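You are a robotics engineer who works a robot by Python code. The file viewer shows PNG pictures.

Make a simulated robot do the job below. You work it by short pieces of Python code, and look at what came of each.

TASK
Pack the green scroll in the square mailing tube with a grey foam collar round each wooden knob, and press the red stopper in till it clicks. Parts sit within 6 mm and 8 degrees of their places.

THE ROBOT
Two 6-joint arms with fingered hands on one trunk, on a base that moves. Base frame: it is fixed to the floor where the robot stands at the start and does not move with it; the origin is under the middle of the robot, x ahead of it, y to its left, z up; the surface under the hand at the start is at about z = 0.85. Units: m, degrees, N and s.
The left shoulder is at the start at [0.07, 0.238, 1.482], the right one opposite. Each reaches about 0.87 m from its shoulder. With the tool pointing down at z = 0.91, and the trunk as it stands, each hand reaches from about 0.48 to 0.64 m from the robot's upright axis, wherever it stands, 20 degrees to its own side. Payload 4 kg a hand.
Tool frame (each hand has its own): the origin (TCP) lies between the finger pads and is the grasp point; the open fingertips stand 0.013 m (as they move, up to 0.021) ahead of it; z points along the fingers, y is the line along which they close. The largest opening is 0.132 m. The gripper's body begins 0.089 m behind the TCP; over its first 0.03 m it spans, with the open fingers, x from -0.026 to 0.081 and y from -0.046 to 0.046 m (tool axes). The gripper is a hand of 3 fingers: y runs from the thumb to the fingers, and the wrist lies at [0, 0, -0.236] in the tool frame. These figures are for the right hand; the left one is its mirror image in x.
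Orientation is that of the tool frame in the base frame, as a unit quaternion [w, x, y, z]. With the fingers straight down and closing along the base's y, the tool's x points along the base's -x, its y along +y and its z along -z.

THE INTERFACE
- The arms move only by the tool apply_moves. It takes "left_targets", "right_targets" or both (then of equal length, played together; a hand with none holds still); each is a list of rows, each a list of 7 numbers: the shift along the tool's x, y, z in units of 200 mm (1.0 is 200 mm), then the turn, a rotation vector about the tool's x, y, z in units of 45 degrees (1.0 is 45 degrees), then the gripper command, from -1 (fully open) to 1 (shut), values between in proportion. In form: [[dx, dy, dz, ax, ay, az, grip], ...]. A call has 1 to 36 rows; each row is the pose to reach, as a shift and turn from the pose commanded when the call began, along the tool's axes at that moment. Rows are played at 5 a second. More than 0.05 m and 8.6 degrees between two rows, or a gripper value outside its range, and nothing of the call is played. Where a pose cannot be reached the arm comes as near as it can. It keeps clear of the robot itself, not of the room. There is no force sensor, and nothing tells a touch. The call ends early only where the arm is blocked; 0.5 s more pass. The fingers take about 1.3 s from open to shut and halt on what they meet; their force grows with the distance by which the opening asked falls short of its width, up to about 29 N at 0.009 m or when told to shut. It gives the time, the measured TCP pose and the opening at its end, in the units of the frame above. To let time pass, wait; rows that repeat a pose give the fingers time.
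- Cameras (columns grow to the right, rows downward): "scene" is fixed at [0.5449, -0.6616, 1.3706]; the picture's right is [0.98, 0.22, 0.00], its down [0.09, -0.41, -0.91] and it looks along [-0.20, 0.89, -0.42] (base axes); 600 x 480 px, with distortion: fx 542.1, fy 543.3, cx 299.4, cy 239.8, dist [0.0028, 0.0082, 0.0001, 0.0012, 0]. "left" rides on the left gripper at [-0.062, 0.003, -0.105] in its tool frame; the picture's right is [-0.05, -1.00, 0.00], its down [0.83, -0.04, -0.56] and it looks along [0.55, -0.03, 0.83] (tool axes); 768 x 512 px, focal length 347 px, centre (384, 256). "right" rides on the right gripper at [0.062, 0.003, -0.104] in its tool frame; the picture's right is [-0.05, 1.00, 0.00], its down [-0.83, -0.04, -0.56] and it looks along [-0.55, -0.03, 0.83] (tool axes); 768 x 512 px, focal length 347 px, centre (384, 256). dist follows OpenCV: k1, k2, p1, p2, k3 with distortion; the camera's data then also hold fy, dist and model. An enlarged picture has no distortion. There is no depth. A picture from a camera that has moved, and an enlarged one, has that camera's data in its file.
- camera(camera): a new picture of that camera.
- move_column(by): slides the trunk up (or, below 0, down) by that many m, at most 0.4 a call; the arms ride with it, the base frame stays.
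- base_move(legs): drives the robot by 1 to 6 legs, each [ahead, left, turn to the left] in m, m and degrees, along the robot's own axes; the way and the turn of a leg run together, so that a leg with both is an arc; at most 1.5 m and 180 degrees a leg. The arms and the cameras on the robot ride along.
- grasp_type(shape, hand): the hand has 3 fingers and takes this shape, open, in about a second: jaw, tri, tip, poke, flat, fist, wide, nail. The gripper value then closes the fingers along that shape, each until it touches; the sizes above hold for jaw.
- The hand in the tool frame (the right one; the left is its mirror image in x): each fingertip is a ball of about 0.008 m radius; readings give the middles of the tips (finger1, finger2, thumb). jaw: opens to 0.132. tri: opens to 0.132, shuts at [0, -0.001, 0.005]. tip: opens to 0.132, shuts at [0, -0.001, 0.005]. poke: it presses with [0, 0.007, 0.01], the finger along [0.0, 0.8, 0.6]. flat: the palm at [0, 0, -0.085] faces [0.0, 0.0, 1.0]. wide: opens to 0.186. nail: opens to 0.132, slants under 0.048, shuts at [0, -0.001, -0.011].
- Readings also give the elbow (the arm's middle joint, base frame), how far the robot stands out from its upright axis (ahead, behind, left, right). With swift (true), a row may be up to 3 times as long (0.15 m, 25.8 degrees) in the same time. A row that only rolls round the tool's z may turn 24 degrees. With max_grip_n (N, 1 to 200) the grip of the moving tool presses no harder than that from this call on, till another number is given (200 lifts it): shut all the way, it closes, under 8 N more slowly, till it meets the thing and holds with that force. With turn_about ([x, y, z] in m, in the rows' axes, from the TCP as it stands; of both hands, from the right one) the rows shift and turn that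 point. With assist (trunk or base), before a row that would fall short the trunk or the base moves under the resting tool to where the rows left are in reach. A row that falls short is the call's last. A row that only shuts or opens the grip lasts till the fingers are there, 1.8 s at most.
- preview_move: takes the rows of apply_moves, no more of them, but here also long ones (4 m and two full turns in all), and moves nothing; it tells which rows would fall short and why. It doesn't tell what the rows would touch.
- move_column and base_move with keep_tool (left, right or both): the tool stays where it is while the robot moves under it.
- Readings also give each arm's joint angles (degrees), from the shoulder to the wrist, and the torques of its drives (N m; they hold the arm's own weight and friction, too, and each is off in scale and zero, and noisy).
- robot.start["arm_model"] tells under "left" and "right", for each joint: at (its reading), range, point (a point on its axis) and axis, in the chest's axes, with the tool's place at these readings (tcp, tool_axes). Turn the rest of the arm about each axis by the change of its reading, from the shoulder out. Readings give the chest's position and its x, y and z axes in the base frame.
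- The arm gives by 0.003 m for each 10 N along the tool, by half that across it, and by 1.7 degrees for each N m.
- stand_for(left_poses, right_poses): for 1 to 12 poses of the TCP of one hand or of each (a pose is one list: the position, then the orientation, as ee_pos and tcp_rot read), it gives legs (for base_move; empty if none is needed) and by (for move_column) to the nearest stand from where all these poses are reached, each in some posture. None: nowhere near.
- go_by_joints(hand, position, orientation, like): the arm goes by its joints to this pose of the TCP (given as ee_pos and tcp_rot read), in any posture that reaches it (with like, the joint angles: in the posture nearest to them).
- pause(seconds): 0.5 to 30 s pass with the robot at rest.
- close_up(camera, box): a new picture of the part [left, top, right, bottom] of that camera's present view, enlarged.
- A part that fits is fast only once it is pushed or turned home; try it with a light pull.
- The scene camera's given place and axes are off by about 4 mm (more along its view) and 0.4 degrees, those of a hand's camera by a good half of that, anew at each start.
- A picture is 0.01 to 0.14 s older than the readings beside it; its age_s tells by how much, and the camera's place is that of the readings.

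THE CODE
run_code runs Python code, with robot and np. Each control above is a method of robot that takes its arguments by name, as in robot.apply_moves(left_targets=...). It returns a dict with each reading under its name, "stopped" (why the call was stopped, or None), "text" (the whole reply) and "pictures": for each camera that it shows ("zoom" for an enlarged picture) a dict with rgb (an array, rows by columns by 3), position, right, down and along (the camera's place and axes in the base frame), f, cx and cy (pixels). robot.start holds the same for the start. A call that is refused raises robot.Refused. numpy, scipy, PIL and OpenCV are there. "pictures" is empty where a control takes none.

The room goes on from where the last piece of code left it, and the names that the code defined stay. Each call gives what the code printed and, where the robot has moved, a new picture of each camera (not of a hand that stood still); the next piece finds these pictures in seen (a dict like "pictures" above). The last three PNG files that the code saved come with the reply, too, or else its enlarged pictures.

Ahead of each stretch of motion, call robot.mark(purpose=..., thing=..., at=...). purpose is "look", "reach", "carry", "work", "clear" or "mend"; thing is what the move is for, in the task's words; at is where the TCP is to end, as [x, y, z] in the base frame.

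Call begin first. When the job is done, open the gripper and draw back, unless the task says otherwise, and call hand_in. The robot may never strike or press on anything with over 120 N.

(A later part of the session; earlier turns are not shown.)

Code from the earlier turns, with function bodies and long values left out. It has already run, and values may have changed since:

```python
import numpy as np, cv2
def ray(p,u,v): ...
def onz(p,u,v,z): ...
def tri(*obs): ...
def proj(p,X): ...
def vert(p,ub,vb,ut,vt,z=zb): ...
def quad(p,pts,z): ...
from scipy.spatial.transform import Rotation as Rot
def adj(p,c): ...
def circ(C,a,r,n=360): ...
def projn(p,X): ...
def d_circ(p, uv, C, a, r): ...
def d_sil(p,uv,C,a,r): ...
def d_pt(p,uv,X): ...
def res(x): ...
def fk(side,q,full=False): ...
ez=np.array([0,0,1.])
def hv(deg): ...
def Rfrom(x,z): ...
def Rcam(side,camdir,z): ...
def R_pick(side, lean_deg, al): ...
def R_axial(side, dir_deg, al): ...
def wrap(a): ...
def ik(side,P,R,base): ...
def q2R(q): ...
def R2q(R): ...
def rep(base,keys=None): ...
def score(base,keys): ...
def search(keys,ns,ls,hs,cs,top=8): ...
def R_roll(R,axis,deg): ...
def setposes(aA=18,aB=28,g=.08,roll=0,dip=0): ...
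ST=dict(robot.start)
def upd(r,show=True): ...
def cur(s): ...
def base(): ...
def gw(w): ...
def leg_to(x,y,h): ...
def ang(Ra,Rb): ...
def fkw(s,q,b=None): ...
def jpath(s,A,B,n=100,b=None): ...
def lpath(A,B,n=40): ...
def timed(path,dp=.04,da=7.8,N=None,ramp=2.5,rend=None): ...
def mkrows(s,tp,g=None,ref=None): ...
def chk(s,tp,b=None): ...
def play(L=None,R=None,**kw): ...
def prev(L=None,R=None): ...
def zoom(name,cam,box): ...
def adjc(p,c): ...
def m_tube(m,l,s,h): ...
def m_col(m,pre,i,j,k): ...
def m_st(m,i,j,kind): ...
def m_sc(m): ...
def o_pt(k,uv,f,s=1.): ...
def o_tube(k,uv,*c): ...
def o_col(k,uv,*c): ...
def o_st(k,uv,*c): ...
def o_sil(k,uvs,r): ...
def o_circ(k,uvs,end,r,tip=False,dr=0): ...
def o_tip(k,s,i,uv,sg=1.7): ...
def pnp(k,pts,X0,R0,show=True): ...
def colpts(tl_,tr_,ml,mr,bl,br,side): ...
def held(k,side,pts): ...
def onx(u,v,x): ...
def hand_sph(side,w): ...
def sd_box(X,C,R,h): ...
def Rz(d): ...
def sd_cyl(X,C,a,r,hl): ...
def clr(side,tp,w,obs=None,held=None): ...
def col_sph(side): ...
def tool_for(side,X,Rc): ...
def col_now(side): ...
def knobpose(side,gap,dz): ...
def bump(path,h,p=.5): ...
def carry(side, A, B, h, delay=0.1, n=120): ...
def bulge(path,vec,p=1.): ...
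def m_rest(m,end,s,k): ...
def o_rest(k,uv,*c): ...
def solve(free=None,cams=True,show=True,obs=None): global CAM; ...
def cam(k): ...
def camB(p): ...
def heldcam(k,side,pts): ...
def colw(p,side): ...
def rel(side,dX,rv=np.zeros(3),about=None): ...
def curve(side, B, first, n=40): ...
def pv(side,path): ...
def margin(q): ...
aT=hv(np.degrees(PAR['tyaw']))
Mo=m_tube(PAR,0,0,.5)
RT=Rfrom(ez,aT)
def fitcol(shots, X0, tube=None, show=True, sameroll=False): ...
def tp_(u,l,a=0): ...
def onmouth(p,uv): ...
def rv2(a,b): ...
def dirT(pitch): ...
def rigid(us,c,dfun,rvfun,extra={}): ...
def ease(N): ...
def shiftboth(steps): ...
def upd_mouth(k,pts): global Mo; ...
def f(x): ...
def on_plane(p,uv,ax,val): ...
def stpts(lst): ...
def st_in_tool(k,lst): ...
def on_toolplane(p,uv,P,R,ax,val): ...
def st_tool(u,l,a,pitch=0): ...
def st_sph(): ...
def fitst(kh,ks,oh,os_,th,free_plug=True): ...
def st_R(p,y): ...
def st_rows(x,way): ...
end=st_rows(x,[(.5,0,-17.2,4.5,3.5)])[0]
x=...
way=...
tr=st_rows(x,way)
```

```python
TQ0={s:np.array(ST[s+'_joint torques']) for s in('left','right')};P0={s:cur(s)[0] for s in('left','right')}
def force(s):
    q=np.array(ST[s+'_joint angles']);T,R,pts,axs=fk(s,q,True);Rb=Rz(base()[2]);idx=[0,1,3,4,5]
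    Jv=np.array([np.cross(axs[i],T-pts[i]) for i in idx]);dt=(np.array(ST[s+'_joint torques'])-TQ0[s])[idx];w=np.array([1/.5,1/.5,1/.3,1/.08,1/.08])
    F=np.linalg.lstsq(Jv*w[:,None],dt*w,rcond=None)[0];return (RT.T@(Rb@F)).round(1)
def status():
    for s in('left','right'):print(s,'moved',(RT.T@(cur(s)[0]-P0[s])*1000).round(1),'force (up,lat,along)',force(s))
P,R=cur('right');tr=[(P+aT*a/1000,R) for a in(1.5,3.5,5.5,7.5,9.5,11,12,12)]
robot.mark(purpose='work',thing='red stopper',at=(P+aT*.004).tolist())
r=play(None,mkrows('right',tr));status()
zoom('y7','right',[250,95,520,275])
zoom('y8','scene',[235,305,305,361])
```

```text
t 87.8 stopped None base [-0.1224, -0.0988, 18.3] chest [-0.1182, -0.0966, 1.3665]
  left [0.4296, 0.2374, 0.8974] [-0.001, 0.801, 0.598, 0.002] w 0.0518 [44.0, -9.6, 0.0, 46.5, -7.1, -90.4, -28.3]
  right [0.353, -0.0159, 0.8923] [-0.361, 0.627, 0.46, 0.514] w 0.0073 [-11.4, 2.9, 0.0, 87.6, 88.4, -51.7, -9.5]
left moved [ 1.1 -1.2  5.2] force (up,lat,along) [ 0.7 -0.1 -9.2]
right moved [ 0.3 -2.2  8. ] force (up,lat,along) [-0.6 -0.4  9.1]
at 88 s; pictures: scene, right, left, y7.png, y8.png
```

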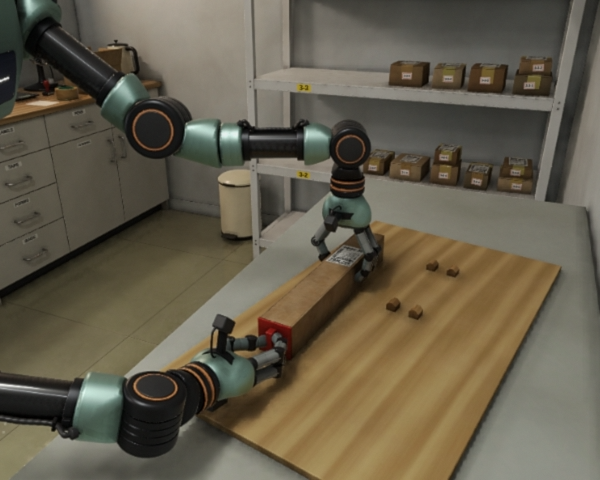

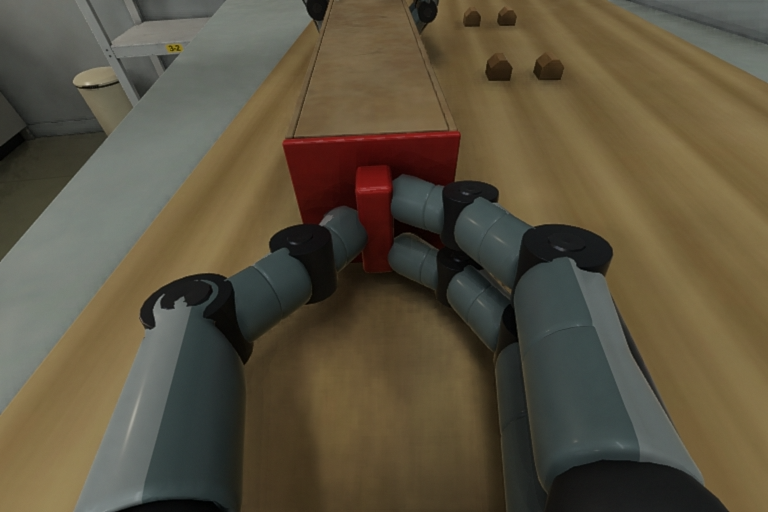

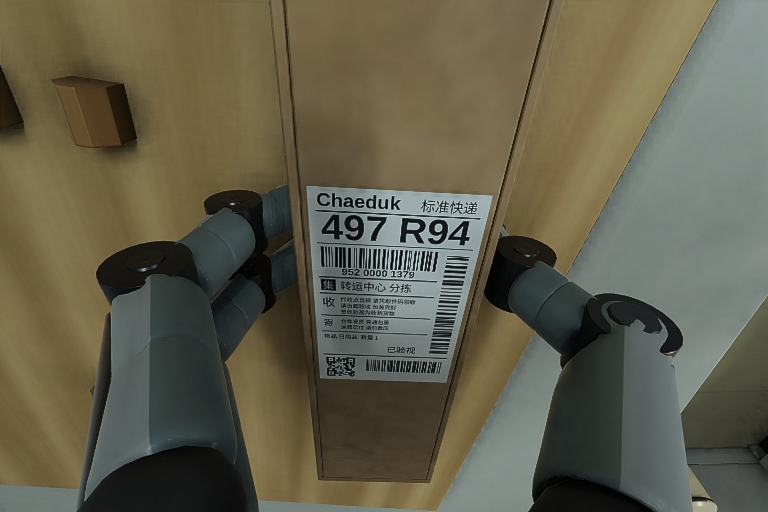

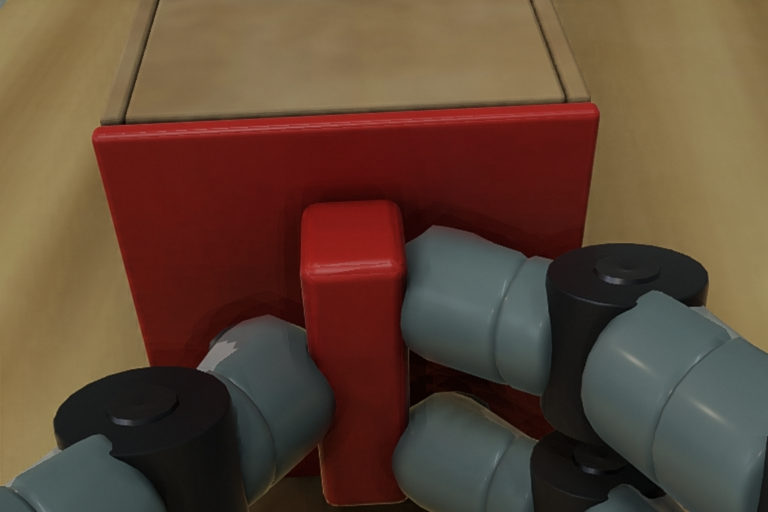

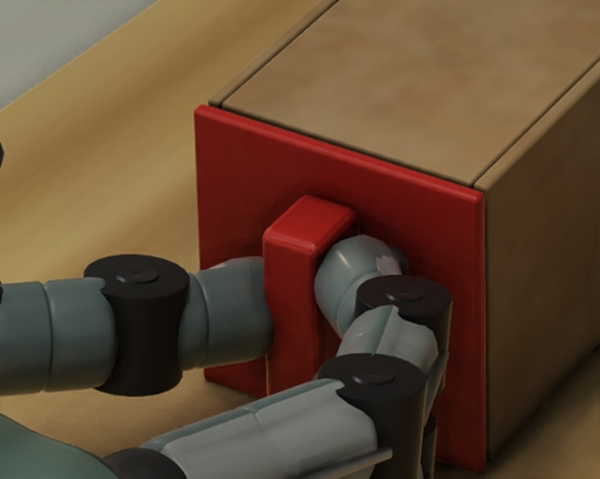

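```python
us=[.15,.35,.55,.75,.92,1,1,1]
P,R=cur('right');tr=[(P+aT*.004*u,R) for u in us]
P,R=cur('left');tl=[(P-aT*.008*u,R) for u in us]
robot.mark(purpose='work',thing='red stopper',at=cur('right')[0].tolist())
r=play(mkrows('left',tl),mkrows('right',tr),max_grip_n=24);status()
zoom('y9','right',[250,95,520,275])
zoom('y10','scene',[235,305,305,361])
```

```text
t 89.5 stopped None base [-0.1224, -0.0987, 18.3] chest [-0.1185, -0.0966, 1.3666]
  left [0.4287, 0.2354, 0.8995] [-0.003, 0.8, 0.599, 0.008] w 0.0513 [43.3, -10.1, 0.0, 47.9, -8.1, -90.8, -28.0]
  right [0.3534, -0.0155, 0.892] [-0.36, 0.628, 0.459, 0.515] w 0.0092 [-11.3, 2.8, 0.0, 87.4, 88.4, -51.5, -9.6]
left moved [ 3.2 -1.5  3. ] force (up,lat,along) [ -0.3   0.6 -20.5]
right moved [ 0.  -1.9  8.5] force (up,lat,along) [-3.  -0.3 21.8]
at 90 s; pictures: scene, y9.png, y10.png
```

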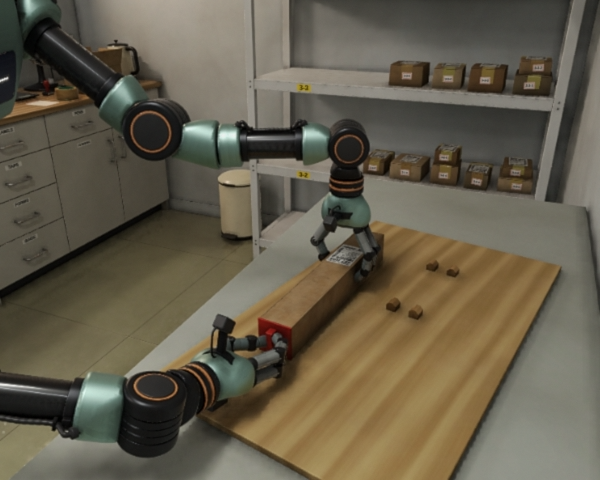

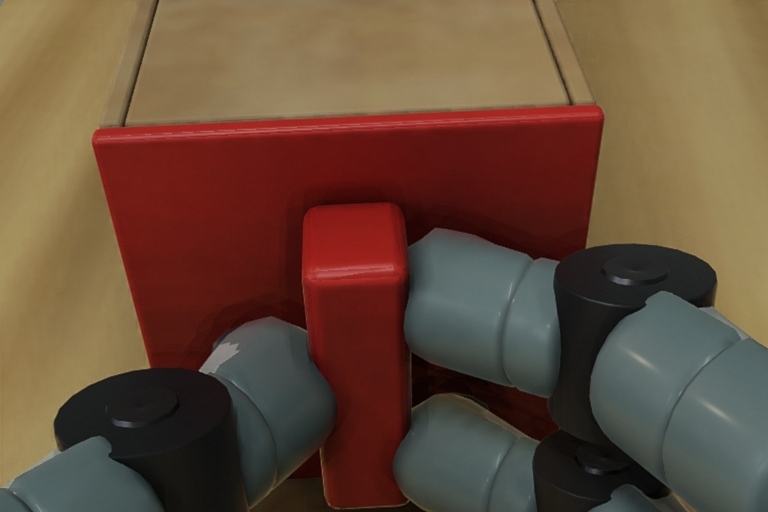

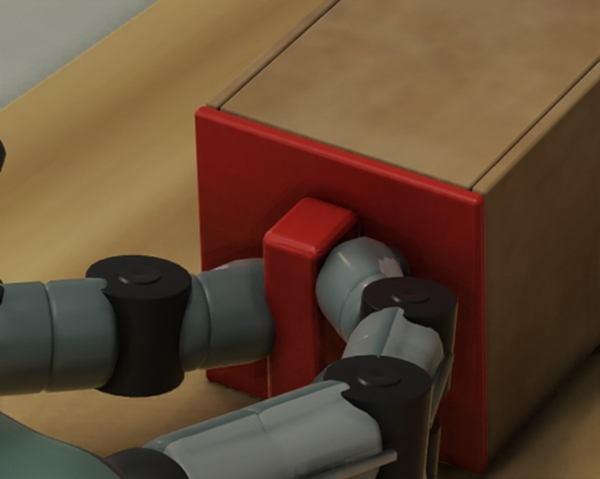

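```python
us=[.15,.4,.65,.8,.92,1,1]
P,R=cur('right');tr=[(P-aT*.016*u,R) for u in us]
P,R=cur('left');tl=[(P+aT*.008*min(1,u/.75),R) for u in us]
robot.mark(purpose='work',thing='red stopper, light pull to check it',at=(cur('right')[0]-aT*.006).tolist())
r=play(mkrows('left',tl),mkrows('right',tr));status()
zoom('y11','right',[250,95,520,275])
zoom('y12','scene',[235,305,305,361])
```

```text
t 91.0 stopped None base [-0.1224, -0.0988, 18.3] chest [-0.1182, -0.0968, 1.3665]
  left [0.4297, 0.2303, 0.8965] [0.001, 0.802, 0.597, -0.002] w 0.0513 [43.9, -10.1, 0.0, 46.4, -7.0, -90.7, -28.1]
  right [0.3526, -0.0227, 0.8935] [-0.361, 0.626, 0.46, 0.515] w 0.0092 [-12.0, 3.8, 0.0, 88.0, 89.7, -51.7, -9.9]
left moved [ 0.2  0.9 -1.6] force (up,lat,along) [0.  0.2 3.3]
right moved [ 1.5 -0.6  1.4] force (up,lat,along) [ 1.2 -0.1 -5.8]
at 91 s; pictures: scene, right, left, y11.png, y12.png
```

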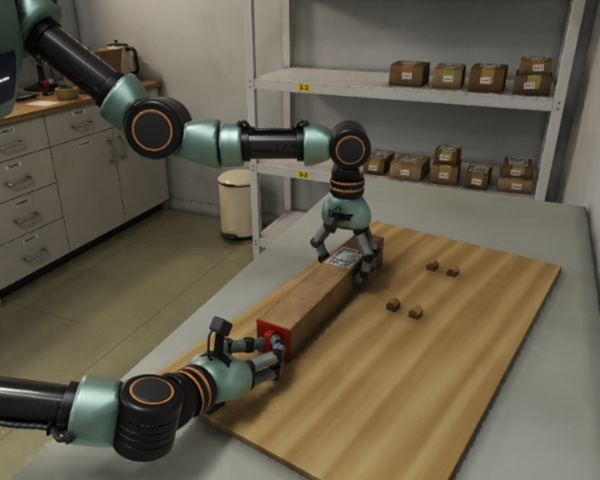

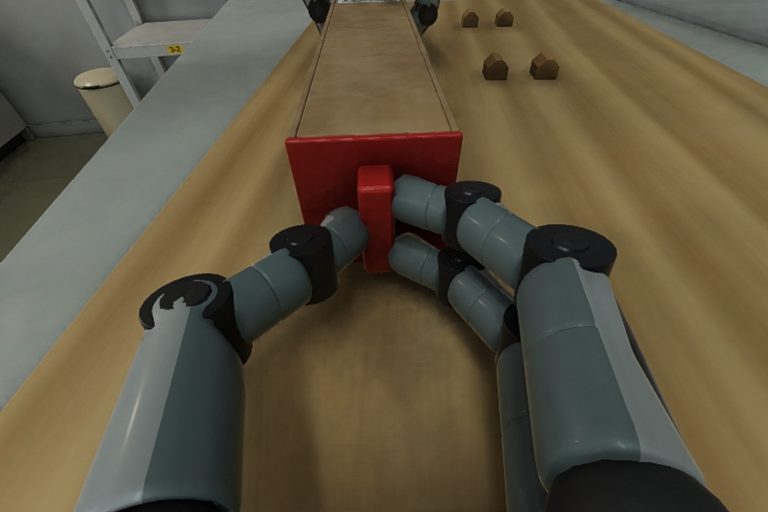

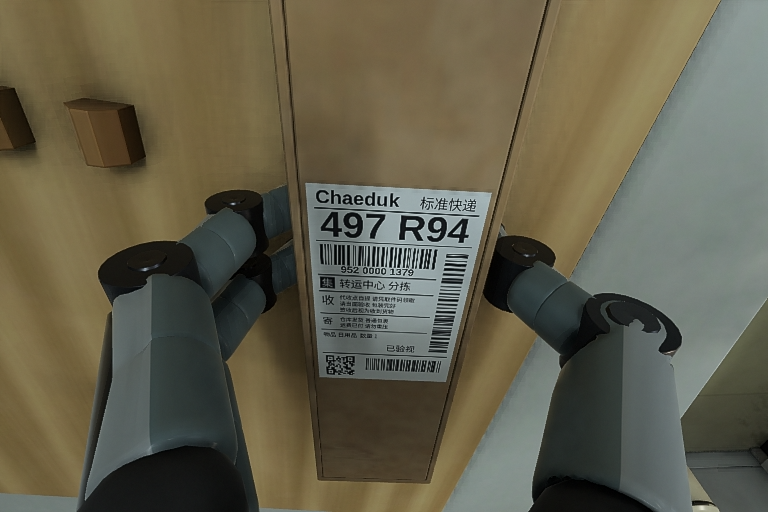

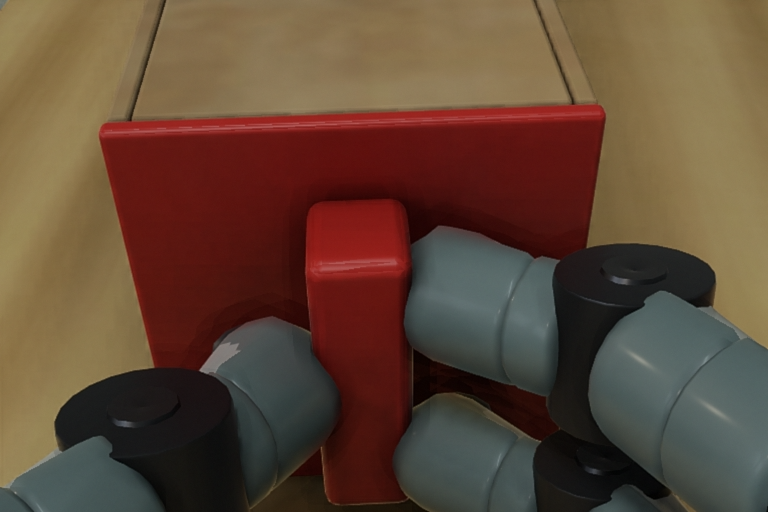

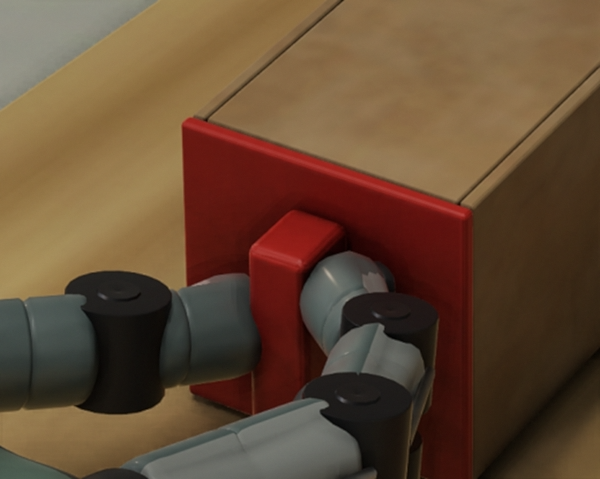

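```python
P,R=cur('right');PL,RL_=cur('left')
wr=[((0,0,2),.018),((0,0,0),.034),((1,0,-8),.045),((6,0,-24),.055),((18,0,-42),.065),((36,0,-58),.075),((56,0,-70),.08),((72,0,-77),.08),((82,0,-80),.08),((85,0,-80),.08)]
wl=[(0,None),(0,None),(0,.065),(0,.08),(5,.09),(22,.095),(45,.095),(68,.095),(84,.095),(90,.095)]
tr=[(P+RT@np.array(v)/1000,R) for v,w in wr];tl=[(PL+ez*h/1000+aT*h/5000,RL_) for h,w in wl]
chk('right',tr);chk('left',tl)
Rr=mkrows('right',tr,[gw(w) for v,w in wr]);Lr=mkrows('left',tl,[1. if w is None else gw(w) for h,w in wl])
# the left grip opens from shut, so give it time before the hand rises
Lr=Lr[:4]+[Lr[3]]+Lr[4:];Rr=Rr+[Rr[-1]]
t_=robot.preview_move(left_targets=Lr,right_targets=Rr)['text'];print(t_[:150])
if t_.startswith('every'):
    robot.mark(purpose='clear',thing='mailing tube and red stopper',at=tr[-1][0].tolist())
    r=play(Lr,Rr)
    zoom('z21','scene',[235,305,315,369])
    zoom('z22','right',[280,80,490,220])
    zoom('z23','scene',[230,210,480,410])
```

```text
right 10 rows; margin [14, 14, 15, 18, 21, 24, 28, 30, 32, 32] elbow z min 1.047 tcp z min 0.894
left 10 rows; margin [9, 9, 9, 9, 9, 9, 9, 10, 11, 11] elbow z min 1.172 tcp z min 0.896
every row is in reach
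left fingertips at the last pose, as now bent (base frame): [[0.462, 0.227, 0.982], [0.469, 0.25, 0.982], [0.4, 0.258, 0.983]]
r
t 93.6 stopped None base [-0.1224, -0.0987, 18.3] chest [-0.1175, -0.0976, 1.3672]
  left [0.4349, 0.2472, 0.9885] [0.001, 0.802, 0.597, -0.001] w 0.0933 [47.1, -9.3, 0.0, 57.4, -6.4, -104.6, -29.7]
  right [0.3303, -0.1012, 0.9778] [-0.363, 0.626, 0.461, 0.514] w 0.0796 [-24.3, 22.4, 0.0, 110.3, 99.0, -45.3, 3.0]
at 94 s; pictures: scene, right, left, z21.png, z22.png, z23.png
```

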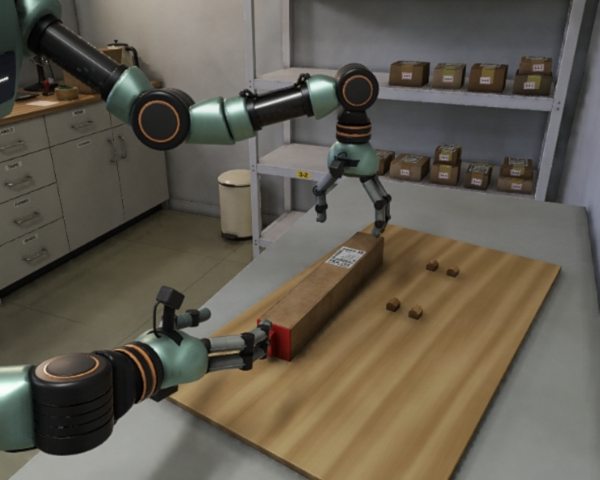

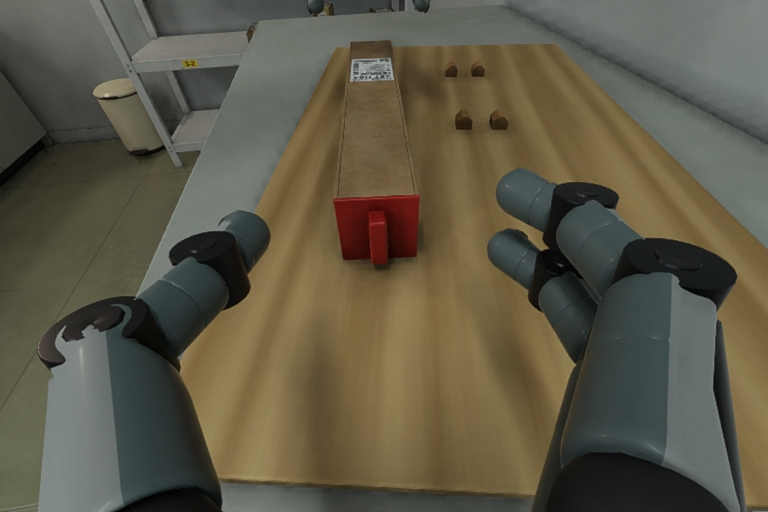

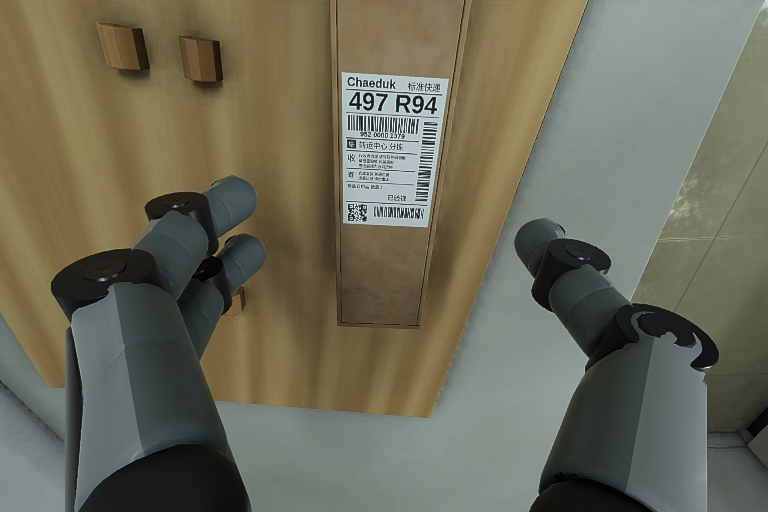

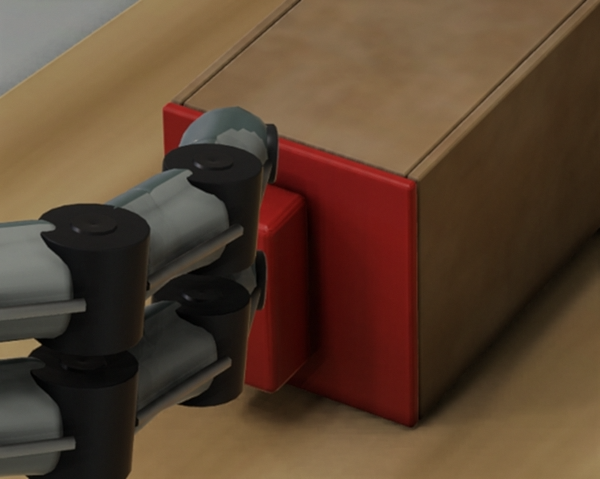

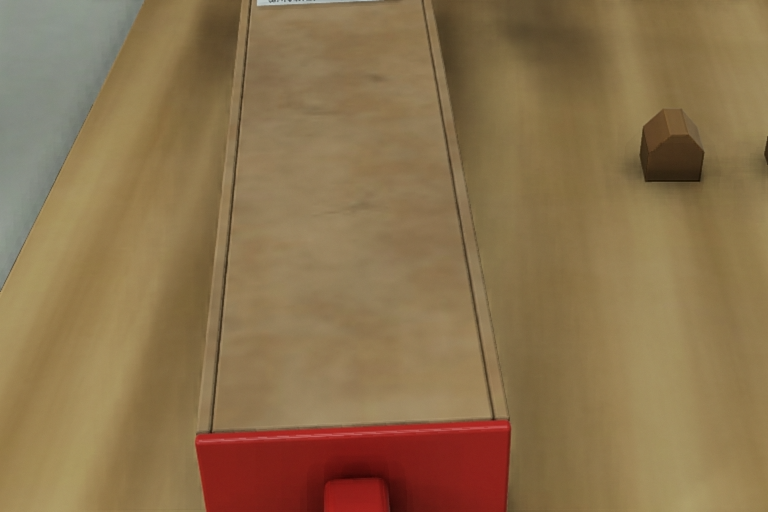

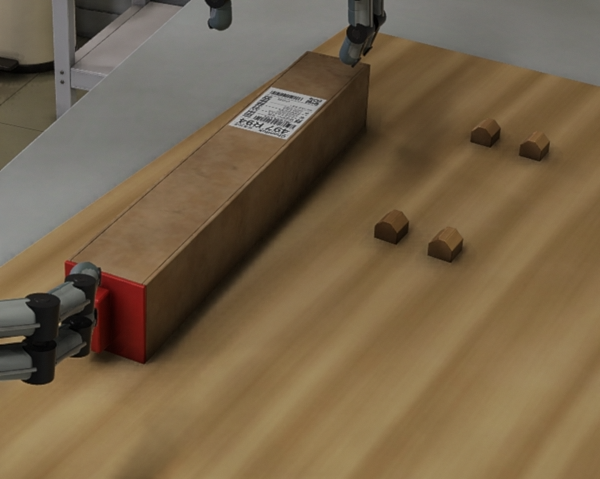

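Request:
hand_in()

```text
Handed in.
```

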